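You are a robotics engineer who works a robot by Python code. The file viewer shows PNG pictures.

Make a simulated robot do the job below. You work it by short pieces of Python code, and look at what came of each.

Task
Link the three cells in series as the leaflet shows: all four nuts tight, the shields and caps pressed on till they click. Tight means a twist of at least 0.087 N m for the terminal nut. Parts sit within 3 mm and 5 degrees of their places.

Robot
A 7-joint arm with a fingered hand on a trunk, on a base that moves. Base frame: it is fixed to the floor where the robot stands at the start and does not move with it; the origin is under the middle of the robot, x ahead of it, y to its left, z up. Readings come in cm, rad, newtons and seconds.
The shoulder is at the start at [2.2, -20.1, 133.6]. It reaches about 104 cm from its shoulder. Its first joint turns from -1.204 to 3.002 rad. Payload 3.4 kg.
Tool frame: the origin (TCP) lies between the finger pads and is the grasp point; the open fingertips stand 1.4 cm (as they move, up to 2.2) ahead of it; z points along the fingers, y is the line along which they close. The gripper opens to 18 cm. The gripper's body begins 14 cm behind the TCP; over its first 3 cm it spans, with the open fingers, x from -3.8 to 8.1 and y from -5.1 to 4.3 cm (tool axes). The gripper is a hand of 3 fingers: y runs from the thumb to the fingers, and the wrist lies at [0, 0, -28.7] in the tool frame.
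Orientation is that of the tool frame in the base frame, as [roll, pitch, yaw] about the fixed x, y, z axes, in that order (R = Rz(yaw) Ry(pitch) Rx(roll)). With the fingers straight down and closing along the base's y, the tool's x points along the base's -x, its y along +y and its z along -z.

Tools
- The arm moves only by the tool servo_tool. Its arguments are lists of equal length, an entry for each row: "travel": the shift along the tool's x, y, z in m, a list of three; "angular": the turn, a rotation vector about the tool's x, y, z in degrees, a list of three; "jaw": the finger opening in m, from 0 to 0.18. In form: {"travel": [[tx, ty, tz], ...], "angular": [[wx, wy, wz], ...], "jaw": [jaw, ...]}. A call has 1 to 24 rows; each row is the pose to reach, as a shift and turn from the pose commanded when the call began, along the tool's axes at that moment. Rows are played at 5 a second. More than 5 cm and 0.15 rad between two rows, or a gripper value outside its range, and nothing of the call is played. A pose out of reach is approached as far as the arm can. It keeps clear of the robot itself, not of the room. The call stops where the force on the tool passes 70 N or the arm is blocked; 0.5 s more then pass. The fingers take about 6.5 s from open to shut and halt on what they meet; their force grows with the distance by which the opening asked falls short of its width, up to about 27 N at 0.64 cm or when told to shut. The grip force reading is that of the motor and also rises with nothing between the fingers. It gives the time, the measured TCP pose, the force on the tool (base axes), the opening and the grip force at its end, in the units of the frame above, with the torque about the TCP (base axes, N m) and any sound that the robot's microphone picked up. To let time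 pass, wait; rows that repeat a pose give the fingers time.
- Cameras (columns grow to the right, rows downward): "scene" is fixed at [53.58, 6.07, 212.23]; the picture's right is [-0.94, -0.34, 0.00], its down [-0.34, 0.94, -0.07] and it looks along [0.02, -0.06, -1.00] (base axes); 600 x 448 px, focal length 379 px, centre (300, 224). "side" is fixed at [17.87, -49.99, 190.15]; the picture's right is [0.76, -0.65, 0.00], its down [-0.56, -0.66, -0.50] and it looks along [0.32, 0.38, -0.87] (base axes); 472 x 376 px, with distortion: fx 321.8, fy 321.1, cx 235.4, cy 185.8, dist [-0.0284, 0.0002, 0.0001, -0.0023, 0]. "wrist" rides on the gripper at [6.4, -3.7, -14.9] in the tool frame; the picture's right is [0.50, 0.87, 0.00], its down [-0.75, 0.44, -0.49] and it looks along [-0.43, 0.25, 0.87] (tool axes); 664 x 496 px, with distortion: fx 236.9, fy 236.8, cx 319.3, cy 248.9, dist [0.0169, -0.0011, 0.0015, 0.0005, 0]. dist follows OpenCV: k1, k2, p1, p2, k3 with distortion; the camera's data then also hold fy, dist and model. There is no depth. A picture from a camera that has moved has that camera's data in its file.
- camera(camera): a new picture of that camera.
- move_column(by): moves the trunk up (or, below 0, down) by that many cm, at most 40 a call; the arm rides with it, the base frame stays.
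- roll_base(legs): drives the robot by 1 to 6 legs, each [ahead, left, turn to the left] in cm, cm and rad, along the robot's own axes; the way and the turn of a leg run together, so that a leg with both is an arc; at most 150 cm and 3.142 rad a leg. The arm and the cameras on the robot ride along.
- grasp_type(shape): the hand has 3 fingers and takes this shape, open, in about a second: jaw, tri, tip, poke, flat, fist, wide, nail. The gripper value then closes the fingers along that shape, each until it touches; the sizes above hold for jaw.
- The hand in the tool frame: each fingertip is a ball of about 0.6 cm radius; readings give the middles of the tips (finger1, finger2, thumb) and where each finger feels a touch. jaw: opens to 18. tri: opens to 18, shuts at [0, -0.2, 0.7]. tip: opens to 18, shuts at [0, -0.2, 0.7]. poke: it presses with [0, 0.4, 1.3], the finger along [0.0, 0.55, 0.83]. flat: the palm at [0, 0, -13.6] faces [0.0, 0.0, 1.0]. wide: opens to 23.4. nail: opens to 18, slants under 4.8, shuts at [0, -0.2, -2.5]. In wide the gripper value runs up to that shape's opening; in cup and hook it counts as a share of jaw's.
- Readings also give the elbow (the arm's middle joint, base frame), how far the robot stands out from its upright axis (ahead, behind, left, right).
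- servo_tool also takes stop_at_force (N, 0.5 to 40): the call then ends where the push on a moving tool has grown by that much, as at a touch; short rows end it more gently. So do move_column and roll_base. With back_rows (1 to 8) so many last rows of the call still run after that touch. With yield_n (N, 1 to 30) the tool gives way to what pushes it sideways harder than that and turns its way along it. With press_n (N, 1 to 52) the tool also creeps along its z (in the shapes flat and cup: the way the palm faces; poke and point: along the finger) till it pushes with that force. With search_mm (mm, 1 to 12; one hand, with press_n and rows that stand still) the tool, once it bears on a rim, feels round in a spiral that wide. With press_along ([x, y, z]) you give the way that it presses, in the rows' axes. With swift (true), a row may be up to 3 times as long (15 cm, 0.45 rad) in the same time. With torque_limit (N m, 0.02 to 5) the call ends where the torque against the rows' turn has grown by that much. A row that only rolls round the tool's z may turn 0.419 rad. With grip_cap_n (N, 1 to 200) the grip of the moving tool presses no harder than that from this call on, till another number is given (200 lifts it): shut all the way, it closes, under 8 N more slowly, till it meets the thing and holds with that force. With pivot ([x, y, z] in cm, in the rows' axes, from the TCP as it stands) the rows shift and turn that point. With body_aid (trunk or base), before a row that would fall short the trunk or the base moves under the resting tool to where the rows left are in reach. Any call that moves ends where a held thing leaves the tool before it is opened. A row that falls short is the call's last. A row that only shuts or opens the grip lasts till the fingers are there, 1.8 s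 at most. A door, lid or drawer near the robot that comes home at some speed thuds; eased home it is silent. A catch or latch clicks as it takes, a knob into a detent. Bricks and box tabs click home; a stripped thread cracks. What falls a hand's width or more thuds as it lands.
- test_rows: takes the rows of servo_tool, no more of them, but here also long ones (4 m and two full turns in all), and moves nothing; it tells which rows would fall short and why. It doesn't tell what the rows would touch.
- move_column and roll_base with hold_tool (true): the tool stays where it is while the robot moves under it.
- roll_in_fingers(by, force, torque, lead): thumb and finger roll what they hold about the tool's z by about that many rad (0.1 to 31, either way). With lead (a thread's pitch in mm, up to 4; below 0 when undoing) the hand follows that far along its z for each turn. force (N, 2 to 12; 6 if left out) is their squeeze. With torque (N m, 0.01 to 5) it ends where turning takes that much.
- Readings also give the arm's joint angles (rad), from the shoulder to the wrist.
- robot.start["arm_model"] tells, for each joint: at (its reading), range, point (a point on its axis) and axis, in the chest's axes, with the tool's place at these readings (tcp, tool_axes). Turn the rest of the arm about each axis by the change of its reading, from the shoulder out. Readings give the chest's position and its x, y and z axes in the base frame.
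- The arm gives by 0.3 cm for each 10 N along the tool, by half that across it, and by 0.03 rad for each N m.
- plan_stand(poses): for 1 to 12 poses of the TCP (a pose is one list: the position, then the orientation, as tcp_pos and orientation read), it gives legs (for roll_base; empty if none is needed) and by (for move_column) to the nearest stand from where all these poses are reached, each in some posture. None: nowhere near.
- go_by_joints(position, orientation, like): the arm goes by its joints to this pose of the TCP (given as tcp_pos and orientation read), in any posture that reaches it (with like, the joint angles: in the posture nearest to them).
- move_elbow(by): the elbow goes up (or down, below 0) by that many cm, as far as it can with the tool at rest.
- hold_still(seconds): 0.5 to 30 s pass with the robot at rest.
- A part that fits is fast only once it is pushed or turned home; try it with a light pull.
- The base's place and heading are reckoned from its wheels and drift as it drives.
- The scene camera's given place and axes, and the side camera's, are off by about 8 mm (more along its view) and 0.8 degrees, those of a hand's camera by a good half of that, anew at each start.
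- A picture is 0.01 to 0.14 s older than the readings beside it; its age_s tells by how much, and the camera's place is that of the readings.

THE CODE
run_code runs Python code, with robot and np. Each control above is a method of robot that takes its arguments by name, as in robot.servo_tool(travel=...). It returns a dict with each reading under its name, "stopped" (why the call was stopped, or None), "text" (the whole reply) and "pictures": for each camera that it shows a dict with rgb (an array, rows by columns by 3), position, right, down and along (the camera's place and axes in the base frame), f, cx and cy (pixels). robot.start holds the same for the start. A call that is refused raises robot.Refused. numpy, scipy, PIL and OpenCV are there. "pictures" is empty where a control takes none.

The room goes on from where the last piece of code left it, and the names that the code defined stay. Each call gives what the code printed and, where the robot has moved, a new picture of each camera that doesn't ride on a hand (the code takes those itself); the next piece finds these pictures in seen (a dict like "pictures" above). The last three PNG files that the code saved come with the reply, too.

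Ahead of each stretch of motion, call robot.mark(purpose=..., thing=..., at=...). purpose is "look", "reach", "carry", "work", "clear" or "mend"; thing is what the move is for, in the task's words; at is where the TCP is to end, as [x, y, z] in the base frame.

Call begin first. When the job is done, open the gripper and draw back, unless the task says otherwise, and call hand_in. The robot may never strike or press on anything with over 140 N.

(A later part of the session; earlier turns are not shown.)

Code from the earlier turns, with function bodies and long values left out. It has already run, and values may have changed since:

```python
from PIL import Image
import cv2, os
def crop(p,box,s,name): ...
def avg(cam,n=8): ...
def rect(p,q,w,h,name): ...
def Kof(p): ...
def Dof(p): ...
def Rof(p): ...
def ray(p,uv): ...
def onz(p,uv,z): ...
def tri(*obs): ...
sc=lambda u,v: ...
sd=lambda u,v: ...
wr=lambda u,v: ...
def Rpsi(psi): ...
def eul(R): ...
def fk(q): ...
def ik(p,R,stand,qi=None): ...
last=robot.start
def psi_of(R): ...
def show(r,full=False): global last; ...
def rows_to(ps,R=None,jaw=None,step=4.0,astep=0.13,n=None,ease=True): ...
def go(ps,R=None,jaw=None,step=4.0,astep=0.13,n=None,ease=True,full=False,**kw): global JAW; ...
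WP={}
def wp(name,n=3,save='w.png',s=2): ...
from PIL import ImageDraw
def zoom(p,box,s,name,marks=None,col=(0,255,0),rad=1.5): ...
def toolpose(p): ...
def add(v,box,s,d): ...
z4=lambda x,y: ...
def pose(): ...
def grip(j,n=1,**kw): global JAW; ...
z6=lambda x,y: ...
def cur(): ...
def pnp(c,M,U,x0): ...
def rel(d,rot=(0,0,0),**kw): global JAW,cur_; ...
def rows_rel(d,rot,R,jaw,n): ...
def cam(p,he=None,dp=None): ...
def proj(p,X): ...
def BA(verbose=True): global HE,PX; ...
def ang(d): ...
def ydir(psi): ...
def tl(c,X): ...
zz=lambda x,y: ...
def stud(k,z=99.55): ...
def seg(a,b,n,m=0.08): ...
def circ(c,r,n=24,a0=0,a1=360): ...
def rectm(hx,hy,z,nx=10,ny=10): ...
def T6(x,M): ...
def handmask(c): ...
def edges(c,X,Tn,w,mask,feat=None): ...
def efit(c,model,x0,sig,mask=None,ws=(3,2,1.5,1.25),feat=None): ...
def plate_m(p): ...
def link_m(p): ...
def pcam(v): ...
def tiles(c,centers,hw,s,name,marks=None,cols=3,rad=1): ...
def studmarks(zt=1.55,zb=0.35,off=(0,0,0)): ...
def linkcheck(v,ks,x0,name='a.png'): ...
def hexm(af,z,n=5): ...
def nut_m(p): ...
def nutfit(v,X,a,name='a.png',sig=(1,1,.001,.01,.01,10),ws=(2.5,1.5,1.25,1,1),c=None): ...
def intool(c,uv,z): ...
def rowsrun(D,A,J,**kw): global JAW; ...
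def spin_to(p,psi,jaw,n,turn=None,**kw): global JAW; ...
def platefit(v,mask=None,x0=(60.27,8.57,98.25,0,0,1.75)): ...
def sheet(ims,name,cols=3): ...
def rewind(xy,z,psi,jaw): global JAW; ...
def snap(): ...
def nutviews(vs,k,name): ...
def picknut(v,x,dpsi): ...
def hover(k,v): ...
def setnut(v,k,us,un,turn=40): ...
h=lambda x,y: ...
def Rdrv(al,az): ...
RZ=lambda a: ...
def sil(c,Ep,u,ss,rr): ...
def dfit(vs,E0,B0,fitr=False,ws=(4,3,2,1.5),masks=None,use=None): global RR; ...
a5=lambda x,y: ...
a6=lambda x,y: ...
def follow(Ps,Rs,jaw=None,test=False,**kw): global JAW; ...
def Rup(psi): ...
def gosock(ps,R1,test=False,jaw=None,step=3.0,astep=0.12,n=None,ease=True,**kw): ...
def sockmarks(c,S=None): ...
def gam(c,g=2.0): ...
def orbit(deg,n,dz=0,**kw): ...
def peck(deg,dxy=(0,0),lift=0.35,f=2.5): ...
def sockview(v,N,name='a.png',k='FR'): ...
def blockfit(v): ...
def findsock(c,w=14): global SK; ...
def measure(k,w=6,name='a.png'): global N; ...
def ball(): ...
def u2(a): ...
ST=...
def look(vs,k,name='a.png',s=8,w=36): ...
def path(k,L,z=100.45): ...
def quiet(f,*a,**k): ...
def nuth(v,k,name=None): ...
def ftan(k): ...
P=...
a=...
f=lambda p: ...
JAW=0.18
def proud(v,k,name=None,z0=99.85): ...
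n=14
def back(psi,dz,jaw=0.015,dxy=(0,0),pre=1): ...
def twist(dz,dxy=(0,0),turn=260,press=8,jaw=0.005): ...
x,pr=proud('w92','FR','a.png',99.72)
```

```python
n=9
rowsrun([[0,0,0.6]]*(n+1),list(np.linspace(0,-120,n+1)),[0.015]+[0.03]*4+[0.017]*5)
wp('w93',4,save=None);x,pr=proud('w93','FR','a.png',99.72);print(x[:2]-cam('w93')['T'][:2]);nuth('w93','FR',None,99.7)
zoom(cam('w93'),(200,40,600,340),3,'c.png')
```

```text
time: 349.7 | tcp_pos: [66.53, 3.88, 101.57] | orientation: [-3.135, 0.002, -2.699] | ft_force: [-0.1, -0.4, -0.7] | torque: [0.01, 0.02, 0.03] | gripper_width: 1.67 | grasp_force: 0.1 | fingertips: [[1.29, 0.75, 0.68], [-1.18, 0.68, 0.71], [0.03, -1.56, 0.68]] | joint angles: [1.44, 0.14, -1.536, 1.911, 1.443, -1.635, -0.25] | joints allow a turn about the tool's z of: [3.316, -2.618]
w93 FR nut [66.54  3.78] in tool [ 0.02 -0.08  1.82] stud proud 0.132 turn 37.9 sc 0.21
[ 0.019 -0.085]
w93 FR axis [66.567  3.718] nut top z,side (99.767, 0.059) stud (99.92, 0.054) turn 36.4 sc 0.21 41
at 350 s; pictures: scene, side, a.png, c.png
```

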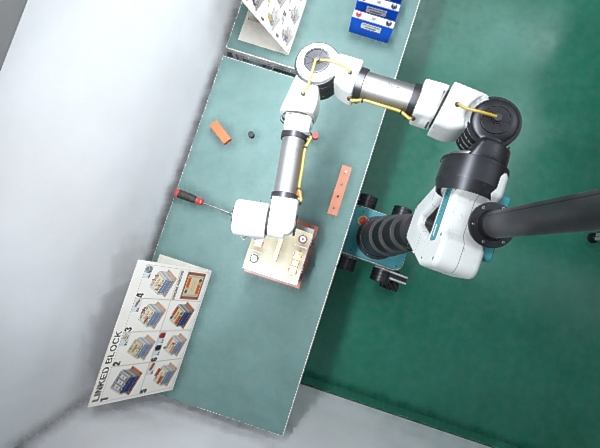

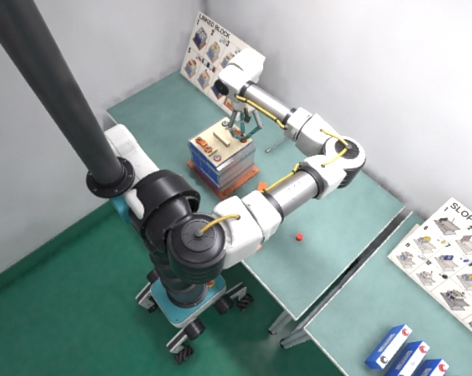

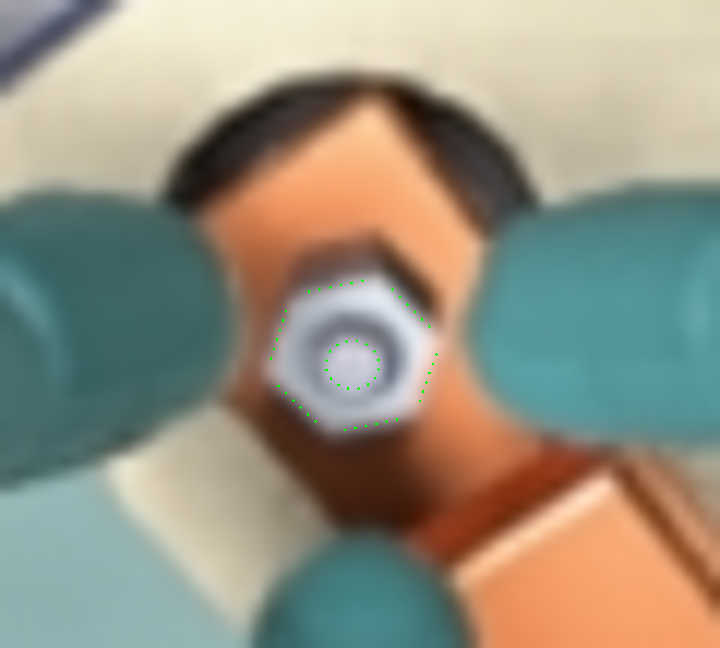

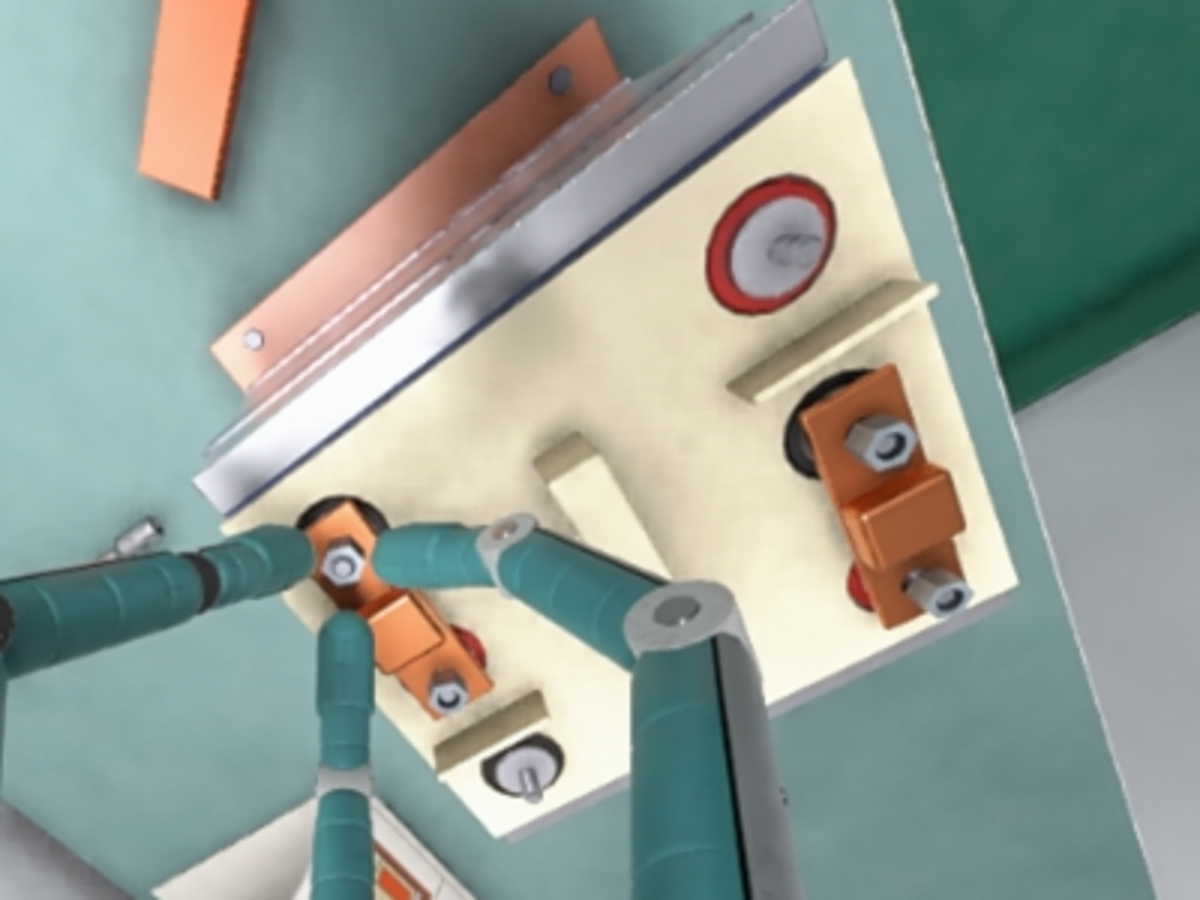

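```python
def rect(c,ctr,z,half=(2.5,5),res=100,name=None,yaw=2.0):
    xs=np.arange(-half[0],half[0],1/res);ys=np.arange(-half[1],half[1],1/res)
    Y,X=np.meshgrid(-ys,-xs);P=np.c_[X.ravel(),Y.ravel(),0*X.ravel()]@RZ(yaw).T+[ctr[0],ctr[1],z]
    u=proj(c,P).reshape(*X.shape,2).astype(np.float32)-0.5
    im=Image.fromarray(cv2.remap(c['rgb'],u[...,0],u[...,1],cv2.INTER_CUBIC));
    return im,(lambda x,y:((half[1]-y)*res,(half[0]-x)*res))
def linkview(v,k,xy,name='a.png',z=98.88):
    # xy: axis of stud k as seen in this view
    sgn=1 if k in('FR','NM') else -1
    ctr=np.r_[xy[:2],0]+sgn*2.5*u2(92)
    im,f=rect(cam(v),ctr,z,res=130);d=ImageDraw.Draw(im)
    d.polygon([f(-1.05,-3.6),f(1.05,-3.6),f(1.05,3.6),f(-1.05,3.6)],outline=(0,255,0));im.save(name)
linkview('w93','FR',[66.52,3.76]);linkview('w72','FR',[66.33,3.79],'b.png')
```

```text
at 350 s; pictures: a.png, b.png
```

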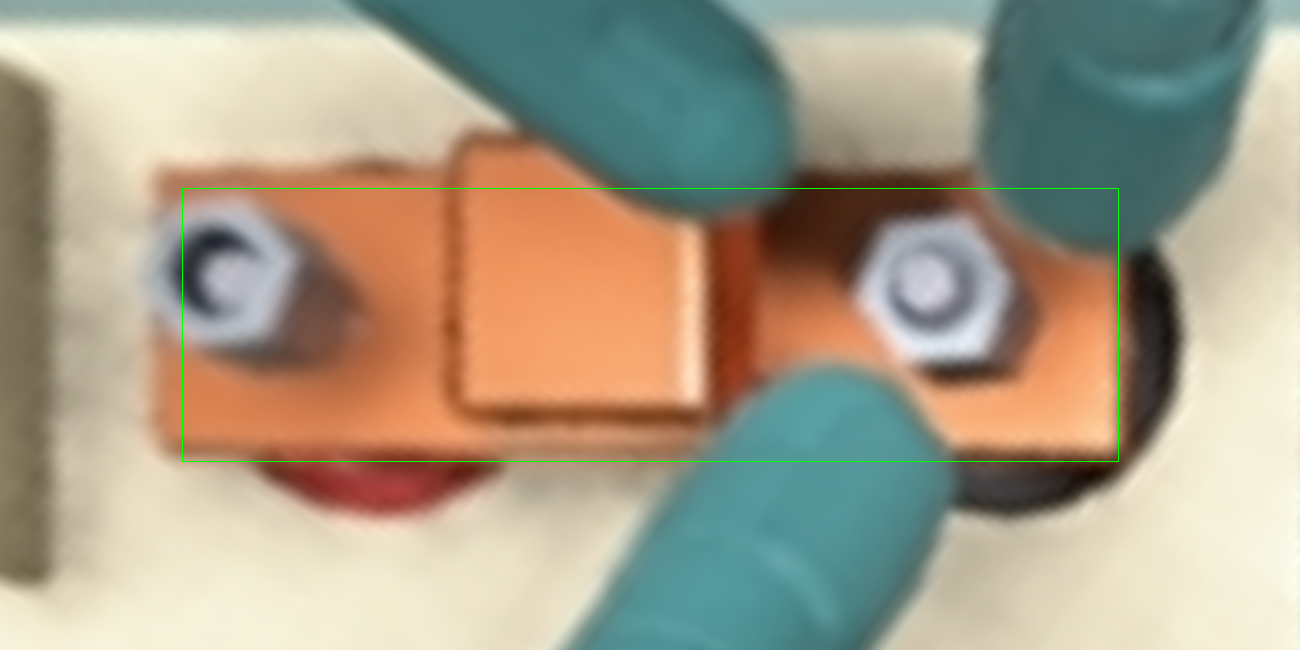

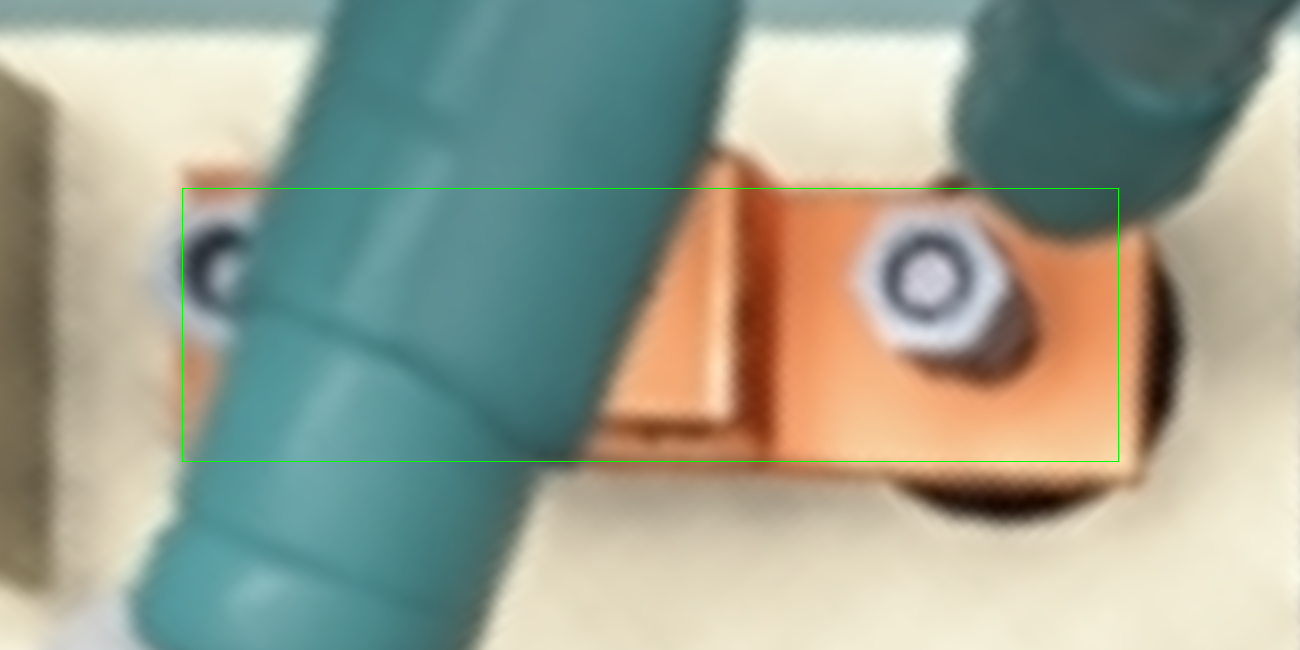

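```python
rowsrun([[0,-0.08,-0.4],[0,-0.1,-0.8],[0,-0.1,-1.1],[0,-0.1,-1.27]],[2,4,5,5],0.014,stop_at_force=5)
grip(0.0,1,grip_cap_n=8)
wp('w94',2,save=None)
rowsrun([[0,0,0]]*3,[13,26,38],0.0)
wp('w95',2,save=None)
look(['w94','w95'],'FR',s=9,w=32)
```

```text
time: 351.7 | tcp_pos: [66.43, 3.71, 100.67] | orientation: [-3.139, 0.002, -2.783] | ft_force: [0.6, -2.7, 3.1] | torque: [0.03, -0.01, -0.01] | gripper_width: 1.31 | grasp_force: 0.1 | fingertips: [[1.07, 0.66, 0.82], [-1.01, 0.53, 0.7], [0.07, -1.43, 0.7]] | touch: [-, [-1.52, 1.23, 0.98], -] | joint angles: [1.422, 0.145, -1.543, 1.909, 1.424, -1.63, -0.168] | joints allow a turn about the tool's z of: [3.142, -2.793] | stopped in row 4: the force on the tool changed by as much as was asked; the commanded pose now lies on the row's line, as far along as the tool got
time: 353.1 | tcp_pos: [66.4, 3.83, 100.85] | orientation: [-3.14, 0.001, -2.782] | ft_force: [-1.6, -0.9, 5.2] | mean force: [-0.71, -1.31, 3.29] | torque: [0.01, 0.02, 0.03] | gripper_width: 0.69 | grasp_force: 8.6 | fingertips: [[0.54, 0.29, 0.64], [-0.77, 0.34, 0.42], [0.0, -0.55, 0.52]] | touch: [[0.44, 0.34, 1.16], [-0.54, 0.27, 1.2], [0.02, -0.64, 1.27]] | joint angles: [1.424, 0.141, -1.541, 1.906, 1.428, -1.63, -0.169] | joints allow a turn about the tool's z of: [3.142, -2.793]
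time: 354.3 | tcp_pos: [66.45, 3.93, 100.74] | orientation: [-3.138, 0.005, 2.839] | ft_force: [0.3, -0.1, 6.6] | torque: [0.0, 0.02, 0.05] | gripper_width: 0.68 | grasp_force: 8.5 | fingertips: [[0.72, -0.01, 0.67], [-0.34, 0.42, 0.51], [0.0, -0.55, 0.52]] | touch: [-, [-0.43, 0.41, 1.19], -] | joint angles: [1.389, 0.136, -1.508, 1.902, 1.403, -1.672, 0.485] | joints allow a turn about the tool's z of: [2.618, -3.491]
at 354 s; pictures: scene, side, a.png
```

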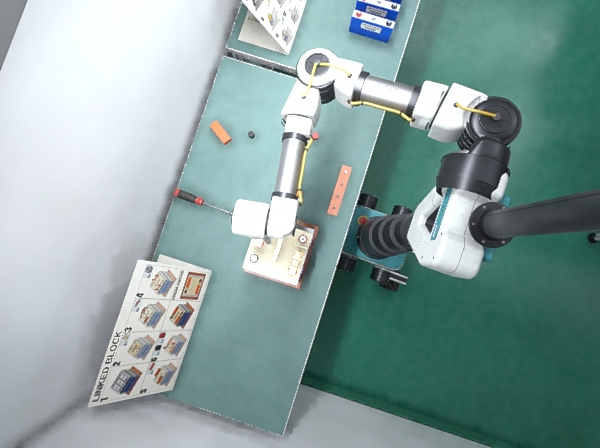

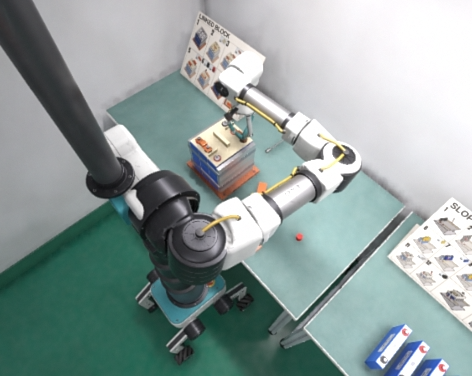

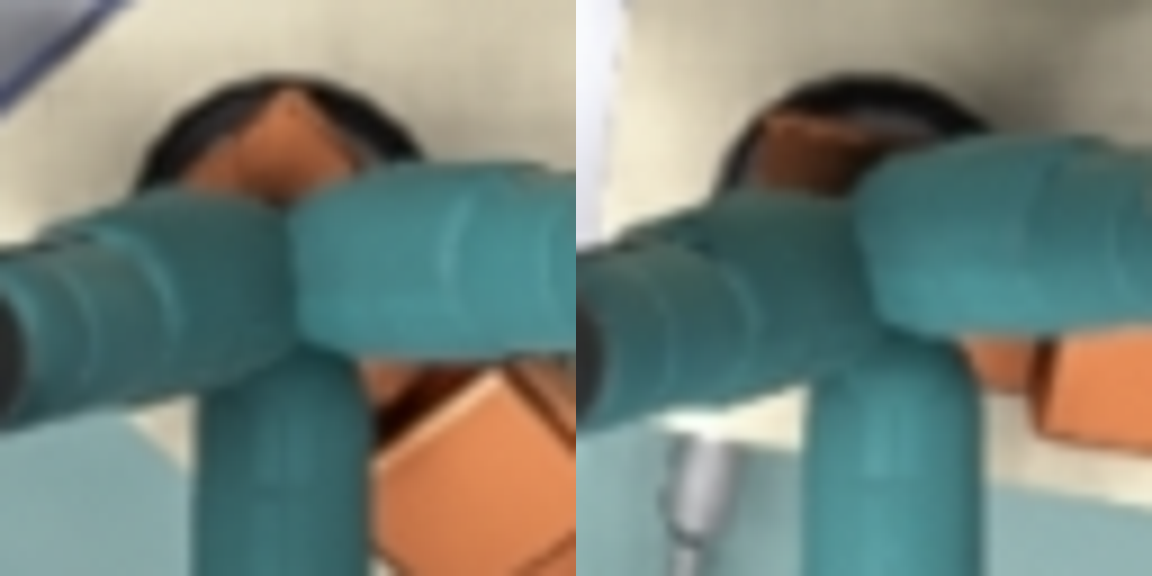

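```python
n=8
rowsrun([[0,0,0]]*n,list(np.linspace(0,98,n)),0.0,press_n=10,torque_limit=0.15)
wp('w96',2,save=None)
look(['w95','w96'],'FR',s=9,w=32)
```

```text
time: 356.4 | tcp_pos: [66.48, 3.92, 100.77] | orientation: [3.14, -0.007, 1.128] | ft_force: [-0.1, -0.9, 8.9] | torque: [0.02, 0.03, 0.04] | gripper_width: 0.67 | grasp_force: 8.4 | fingertips: [[0.66, -0.05, 0.53], [0.12, 0.84, 0.49], [0.0, -0.55, 0.52]] | touch: [-, [0.08, 0.5, 0.96], [0.15, -0.45, 0.97]] | joint angles: [1.262, 0.12, -1.391, 1.902, 1.309, -1.798, 2.168] | joints allow a turn about the tool's z of: [0.873, -5.061]
at 356 s; pictures: scene, side, a.png
```

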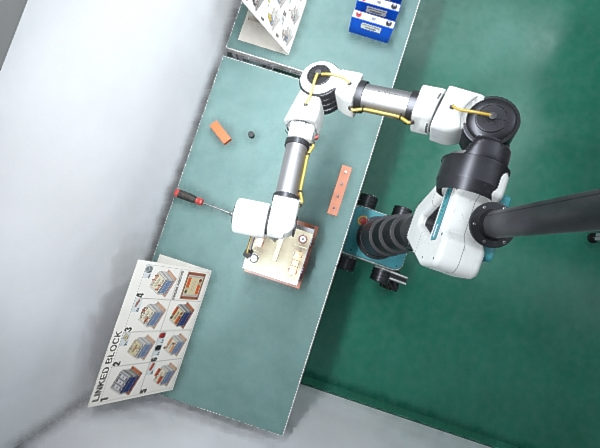

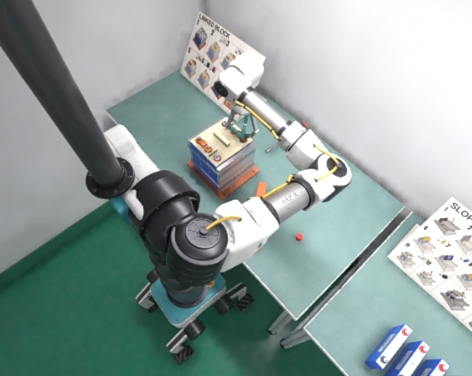

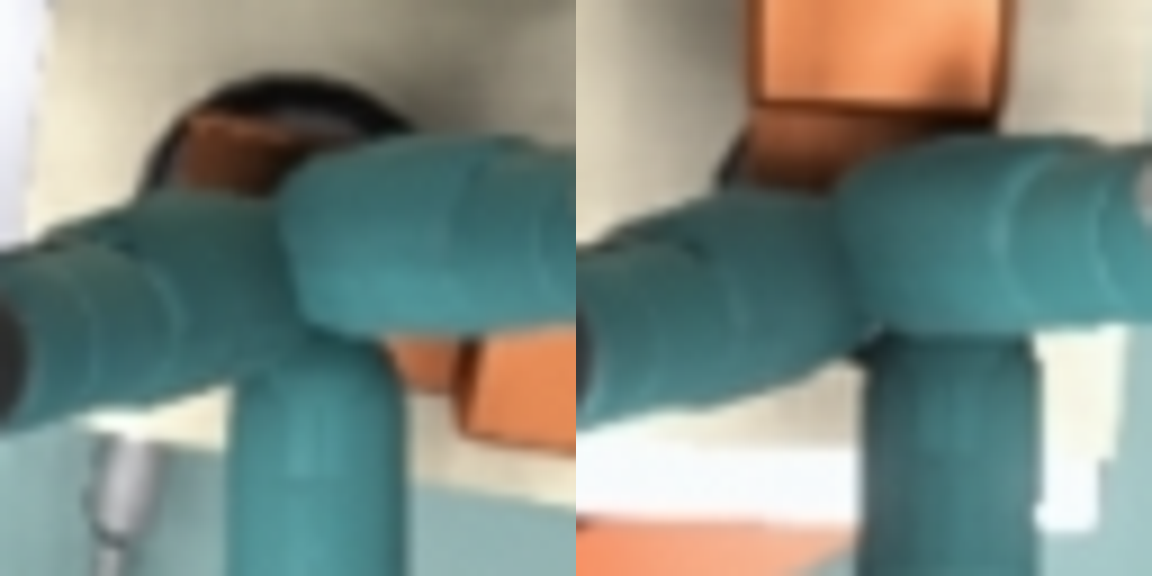

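```python
rowsrun([[0,0,0.4],[0,0,0.5],[0,0,0.5]],[0,0,0],[0.0,0.016,0.016])
wp('w97',4,save=None);x,pr=proud('w97','FR','a.png',99.62);print(x[:2]-cam('w97')['T'][:2])
```

```text
time: 357.5 | tcp_pos: [66.44, 3.87, 100.83] | orientation: [3.138, -0.001, 1.126] | ft_force: [0.5, -0.3, 0.3] | torque: [-0.03, 0.01, -0.01] | gripper_width: 1.59 | grasp_force: 0.1 | fingertips: [[1.18, 0.73, 0.69], [-1.26, 0.73, 0.75], [0.0, -1.35, 0.76]] | joint angles: [1.318, 0.131, -1.442, 1.906, 1.353, -1.744, 2.185] | joints allow a turn about the tool's z of: [0.873, -5.061]
w97 FR nut [66.37  3.78] in tool [-0.05  0.01  1.21] stud proud 0.138 turn 24.9 sc 0.25
[-0.012 -0.054]
at 358 s; pictures: scene, side, a.png
```

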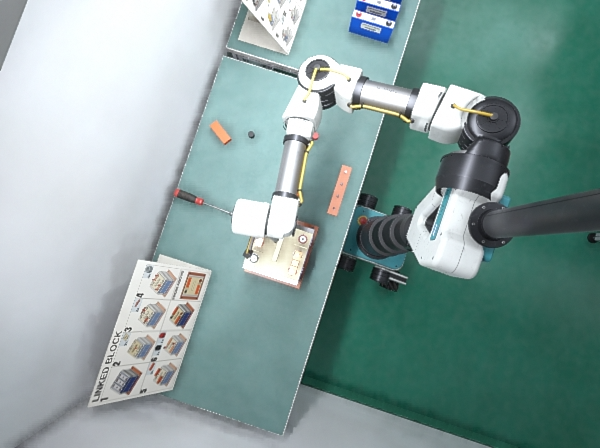

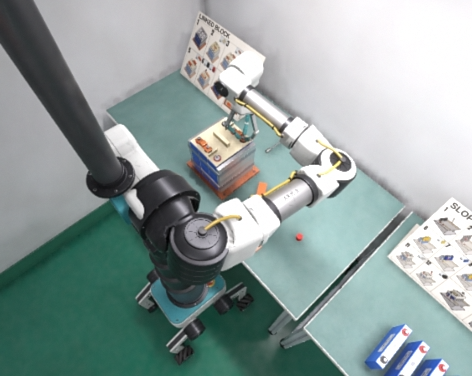

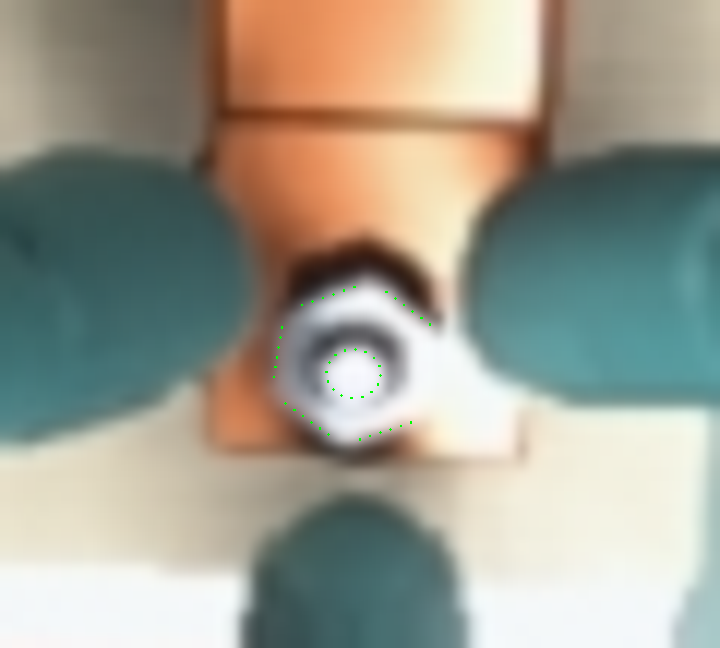

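```python
rowsrun([[0,-0.03,-0.3],[0,-0.05,-0.6],[0,-0.05,-0.72],[0,-0.05,-0.72]],[-3,-7,-10,-10],0.013,stop_at_force=8)
if not last['stopped']: grip(0.0,1,grip_cap_n=6)
wp('w98',2,save=None);look(['w97','w98'],'FR',s=9,w=32)
```

```text
time: 358.7 | tcp_pos: [66.48, 3.66, 100.3] | orientation: [3.138, -0.001, 1.299] | ft_force: [-0.2, 0.4, 2.4] | torque: [0.01, 0.0, -0.05] | gripper_width: 1.28 | grasp_force: 0.0 | fingertips: [[1.04, 0.64, 0.7], [-1.26, 0.68, 0.73], [-0.04, -1.3, 0.72]] | touch: [[1.2, 0.53, 1.41], -, -] | joint angles: [1.321, 0.136, -1.457, 1.908, 1.347, -1.728, 2.014] | joints allow a turn about the tool's z of: [1.047, -4.887]
time: 359.6 | tcp_pos: [66.46, 3.66, 100.34] | orientation: [3.138, -0.001, 1.299] | ft_force: [-1.4, -1.6, 3.5] | mean force: [0.22, -0.29, 3.58] | torque: [-0.04, 0.0, 0.01] | gripper_width: 0.65 | grasp_force: 6.3 | fingertips: [[0.91, 0.44, 0.69], [-1.02, 0.65, 0.77], [0.03, -1.11, 0.77]] | touch: [[0.49, 0.39, 0.95], [-0.72, 1.0, 1.51], [0.26, -1.1, 1.42]] | joint angles: [1.321, 0.136, -1.457, 1.906, 1.349, -1.728, 2.012] | joints allow a turn about the tool's z of: [1.047, -4.887]
at 360 s; pictures: scene, side, a.png
```

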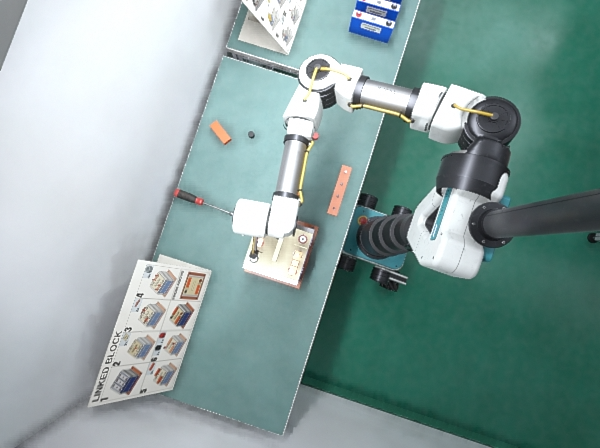

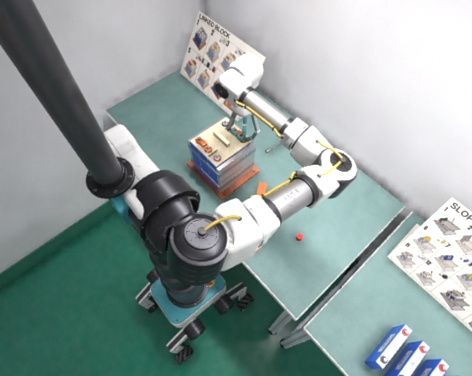

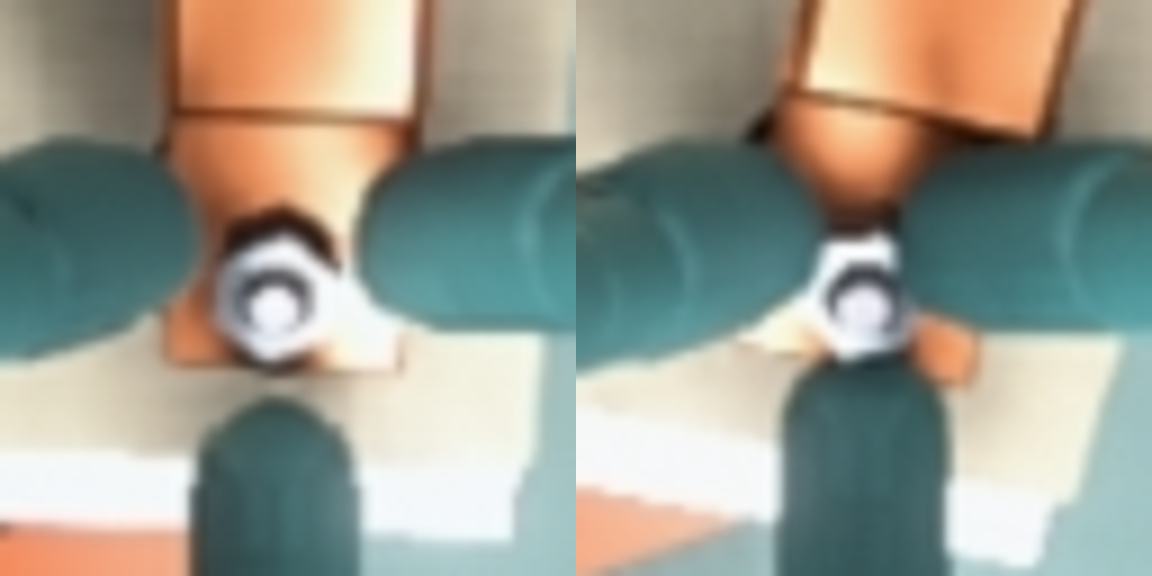

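```python
rowsrun([[0,0,0.04]]*2,[15,30],0.0)
wp('w99',2,save=None)
rowsrun([[0,0,0]]*3,[0,-15,-30],0.013)
wp('w100',3,save=None);look(['w99','w100'],'FR',s=9,w=32);proud('w100','FR',None,99.75)
```

```text
time: 360.6 | tcp_pos: [66.03, 3.68, 100.29] | orientation: [3.135, 0.006, 0.783] | ft_force: [-8.9, -4.5, 5.9] | torque: [-0.04, 0.1, 0.2] | gripper_width: 0.65 | grasp_force: 6.0 | fingertips: [[1.42, 0.33, 0.71], [-0.54, 0.37, 0.77], [0.03, -1.11, 0.77]] | touch: [[1.14, 0.4, 1.02], [0.03, 0.19, 0.74], [0.38, -1.2, 1.57]] | joint angles: [1.279, 0.124, -1.421, 1.904, 1.325, -1.778, 2.524] | joints allow a turn about the tool's z of: [0.524, -5.411]
time: 363.2 | tcp_pos: [66.5, 3.5, 100.22] | orientation: [3.134, 0.0, 1.294] | ft_force: [1.8, -2.3, 2.5] | torque: [0.02, -0.04, -0.07] | gripper_width: 1.32 | grasp_force: 0.1 | fingertips: [[1.38, 0.69, 0.61], [-0.81, 0.49, 0.67], [-0.07, -1.12, 0.68]] | touch: [[1.84, 0.53, 0.83], -, [0.2, -0.66, 0.73]] | joint angles: [1.358, 0.141, -1.492, 1.911, 1.372, -1.691, 2.026] | joints allow a turn about the tool's z of: [1.047, -4.887]
w100 FR nut [66.38  3.81] in tool [ 0.26 -0.16  0.52] stud proud 0.162 turn 24.6 sc 0.24
at 363 s; pictures: scene, side, a.png
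```

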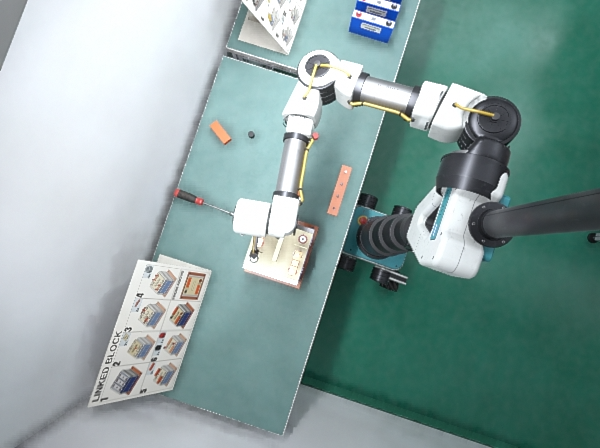

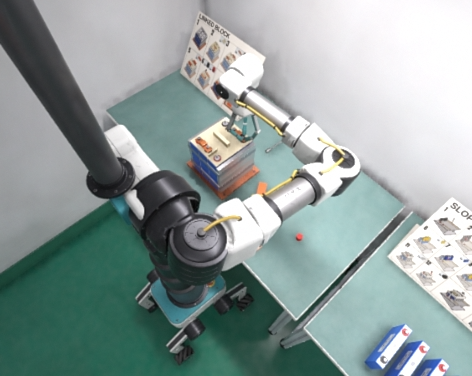

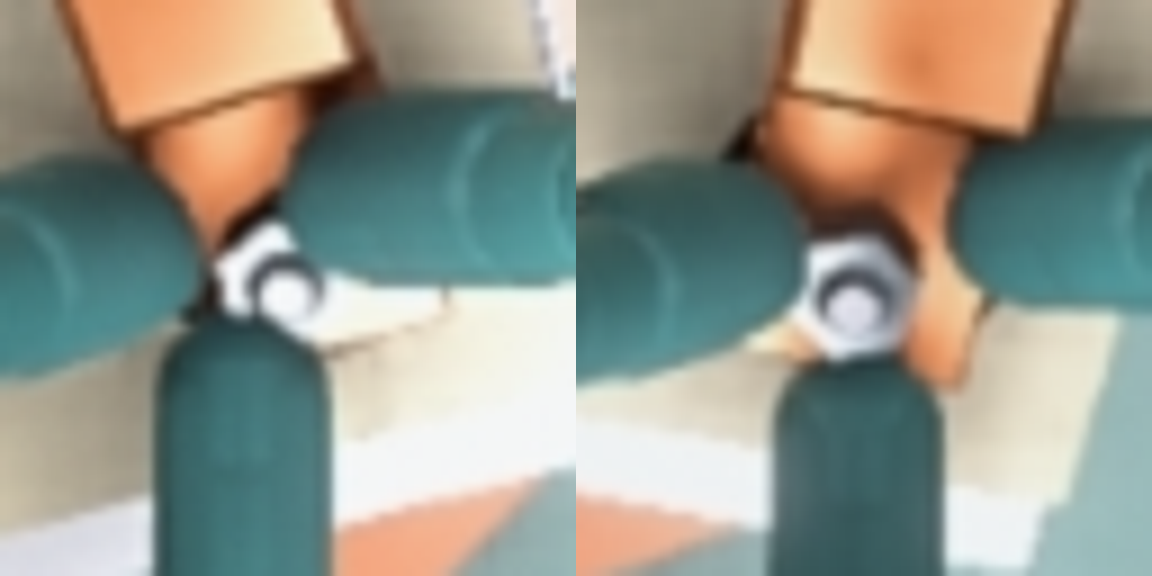

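```python
rowsrun([[0,0.05,0.3],[-0.05,0.2,0.3],[-0.05,0.2,0.2]],[3,4,4],0.013)
wp('w101',3,save=None);x,_=proud('w101','FR','a.png',99.75);print(x[:2]-cam('w101')['T'][:2])
```

```text
time: 364.4 | tcp_pos: [66.33, 3.52, 100.43] | orientation: [3.135, 0.0, 1.229] | ft_force: [1.3, -6.4, 0.6] | torque: [-0.04, -0.01, -0.09] | gripper_width: 1.25 | grasp_force: 0.0 | fingertips: [[1.56, 0.58, 0.71], [-0.81, 0.49, 0.67], [-0.07, -1.12, 0.68]] | touch: [[2.07, 0.46, 0.64], -, [0.12, -0.64, 0.69]] | joint angles: [1.356, 0.134, -1.487, 1.906, 1.372, -1.7, 2.093] | joints allow a turn about the tool's z of: [0.873, -5.061]
w101 FR nut [66.32  3.73] in tool [ 0.2  -0.16  0.64] stud proud 0.172 turn 19.3 sc 0.27
[-0.08   0.237]
at 364 s; pictures: scene, side, a.png
```

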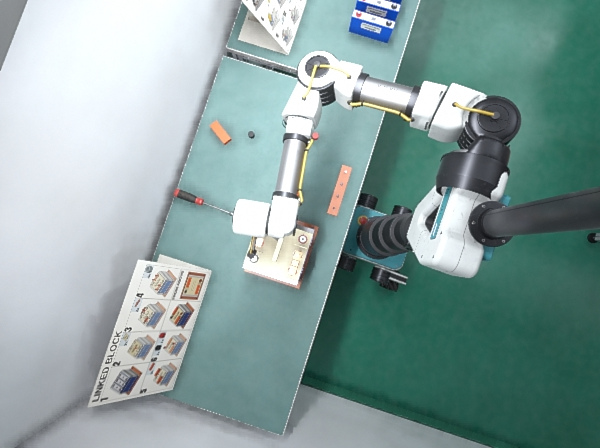

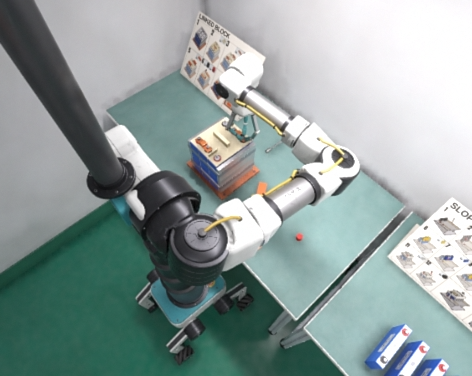

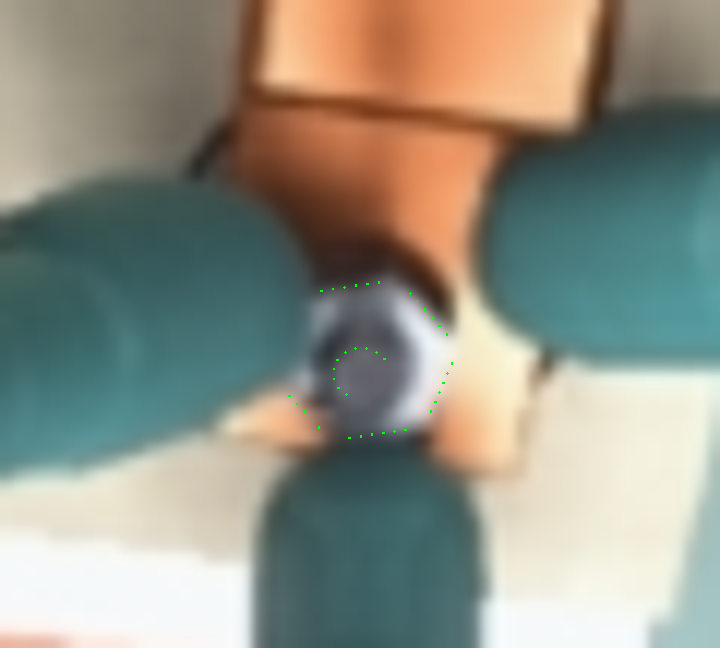

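```python
def tq(k,xy=None):
    F=np.array(last['ft_force']);t=np.array(last['tcp_pos']);d=(t[:2]-(ST[k][:2] if xy is None else xy))/100
    return round(last['torque'][2]+d[0]*F[1]-d[1]*F[0],3)
ST['FR']=np.array([66.40,3.80,0])
rowsrun([[0,-0.05,0]]*2,[5,5],0.0,grip_cap_n=14);print(tq('FR'))
wp('w102',3,save=None);x,_=proud('w102','FR','a.png',99.75);print(x[:2]-cam('w102')['T'][:2])
```

```text
time: 365.4 | tcp_pos: [66.51, 3.94, 100.27] | orientation: [3.136, 0.001, 1.144] | ft_force: [2.1, -1.0, 1.0] | torque: [0.04, -0.02, 0.03] | gripper_width: 1.02 | grasp_force: 14.0 | fingertips: [[0.79, 0.48, 0.67], [-1.02, 0.63, 0.72], [-0.07, -1.12, 0.68]] | touch: [[0.32, 0.32, 0.72], [-0.78, 0.36, 0.83], [-0.04, -0.52, 0.75]] | joint angles: [1.349, 0.129, -1.482, 1.902, 1.368, -1.705, 2.176] | joints allow a turn about the tool's z of: [0.873, -5.061]
0.026
w102 FR nut [66.44  3.88] in tool [-0.04  0.    0.51] stud proud 0.188 turn 24.2 sc 0.28
[-0.011 -0.041]
at 365 s; pictures: scene, side, a.png
```

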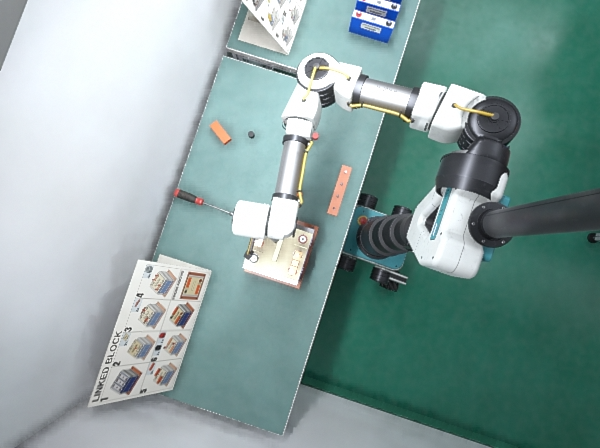

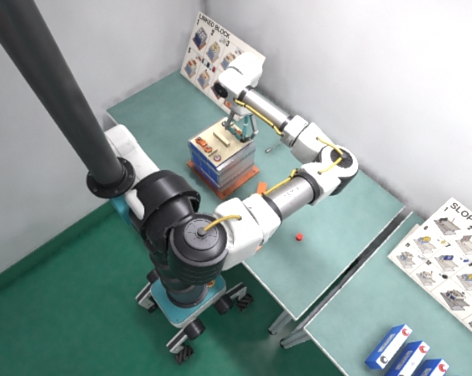

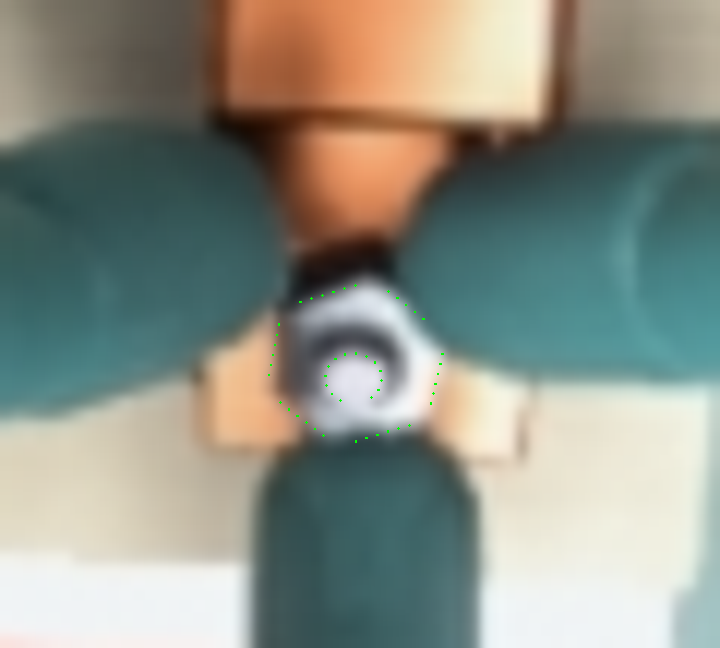

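```python
rowsrun([[0,0,0.05]]*2,[4,8],0.0,grip_cap_n=20);print(tq('FR'))
wp('w103',3,save=None);x,_=proud('w103','FR',None,99.75);print(x[:2]-cam('w103')['T'][:2])
look(['w102','w103'],'FR',s=12,w=26)
```

```text
time: 366.4 | tcp_pos: [66.44, 4.05, 100.6] | orientation: [3.134, -0.006, 1.003] | ft_force: [-0.1, -0.5, 4.5] | torque: [0.02, -0.02, -0.02] | gripper_width: 1.05 | grasp_force: 20.5 | fingertips: [[0.65, -0.1, 0.52], [-0.29, 0.76, 0.53], [0.03, -0.44, 0.34]] | touch: [-, [-0.34, 0.48, 1.21], -] | joint angles: [1.34, 0.133, -1.47, 1.908, 1.361, -1.716, 2.316] | joints allow a turn about the tool's z of: [0.698, -5.236]
-0.02
numpy/_core/fromnumeric.py:3860: RuntimeWarning: Mean of empty slice.
  return _methods._mean(a, axis=axis, dtype=dtype,
numpy/_core/_methods.py:144: RuntimeWarning: invalid value encountered in scalar divide
  ret = ret.dtype.type(ret / rcount)
w103 FR nut [66.22  3.66] in tool [-0.34  0.01  0.8 ] stud proud -0.002 turn 39.7 sc 0.45
[-0.167 -0.291]
at 366 s; pictures: scene, side, a.png
```

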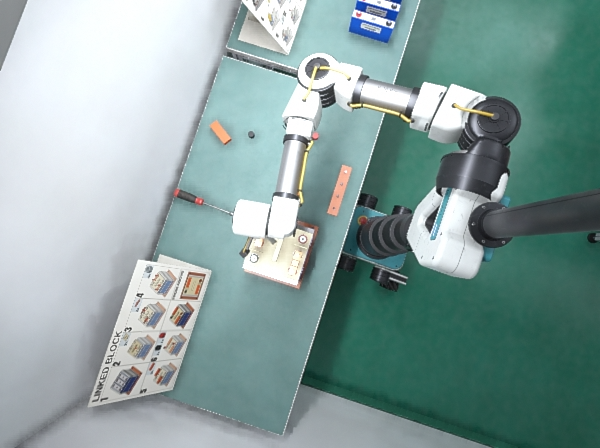

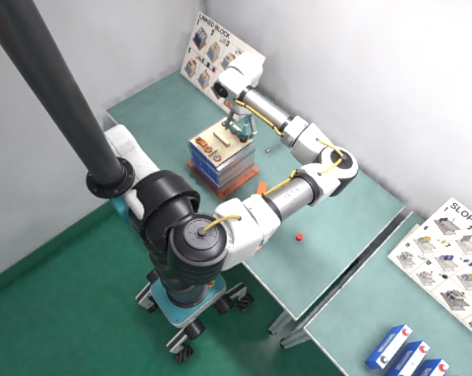

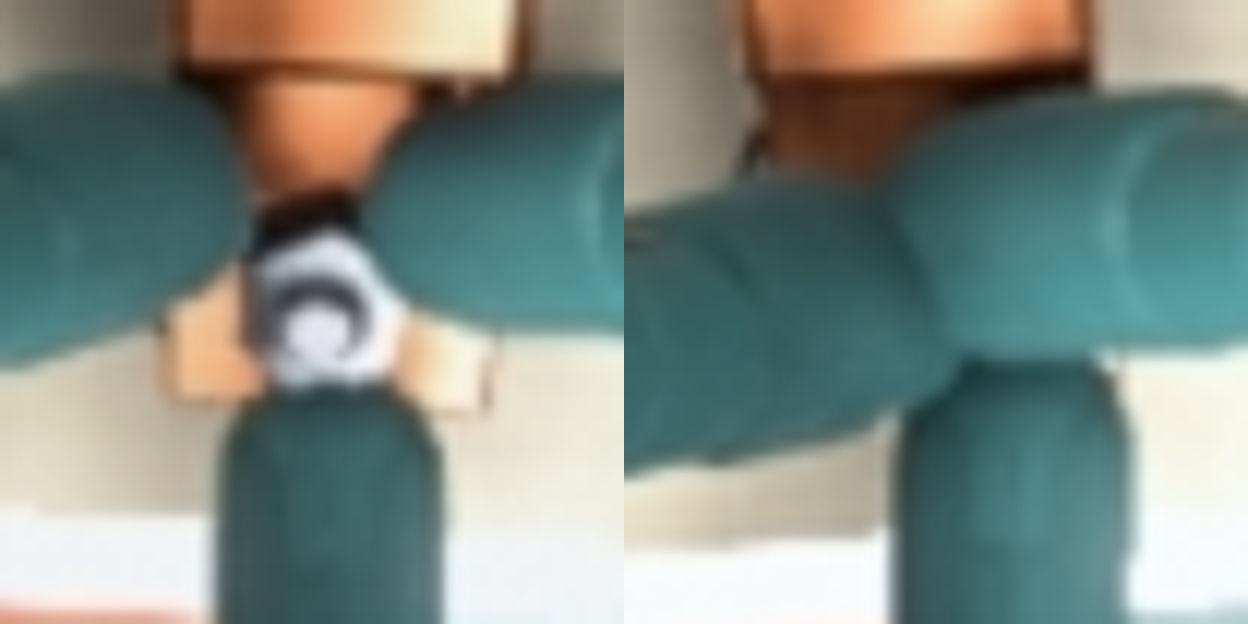

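```python
S0p=np.array([78.3,-10.7,81.0]);ax=u2(82);L=[]
names=list(WP)
for v in names:
    c=cam(v)
    try: i=int(v[1:])
    except: continue
    if i<=58: P,a=S0p,ax
    elif i>=70: P,a=np.array([79.0,0.3,81.0]),u2(180)
    else: continue
    d=c['position']-P;r=np.linalg.norm(d);cs=d@a/r;u=proj(c,P)[0];dep=-d@c['along']
    if cs>0.1 and dep>0 and 5<u[0]<660 and 5<u[1]<490: L.append((cs/r**2*(r/dep)**3,v,r,cs,u))
L.sort(key=lambda t:-t[0]);W=Image.new('RGB',(1600,1200))
for i,(s,v,r,cs,u) in enumerate(L[:12]):
    print(v,round(r),round(cs,2),u.round());W.paste(zoom(cam(v),(u[0]-20,u[1]-20,u[0]+20,u[1]+20),10,None),(400*(i%4),400*(i//4)))
W.save('a.png')
```

```text
w16 17 0.28 [240.  81.]
w15 17 0.28 [240.  81.]
w17 20 0.24 [255.  88.]
w14 23 0.23 [252.  87.]
w9 65 0.73 [ 71. 310.]
w43 38 0.26 [381.  15.]
w47 42 0.23 [169.  52.]
w36 40 0.51 [412. 252.]
w86 38 0.33 [226. 143.]
w94 39 0.46 [241. 211.]
w78 40 0.5 [254. 235.]
w77 40 0.5 [257. 234.]
at 366 s; pictures: a.png
```

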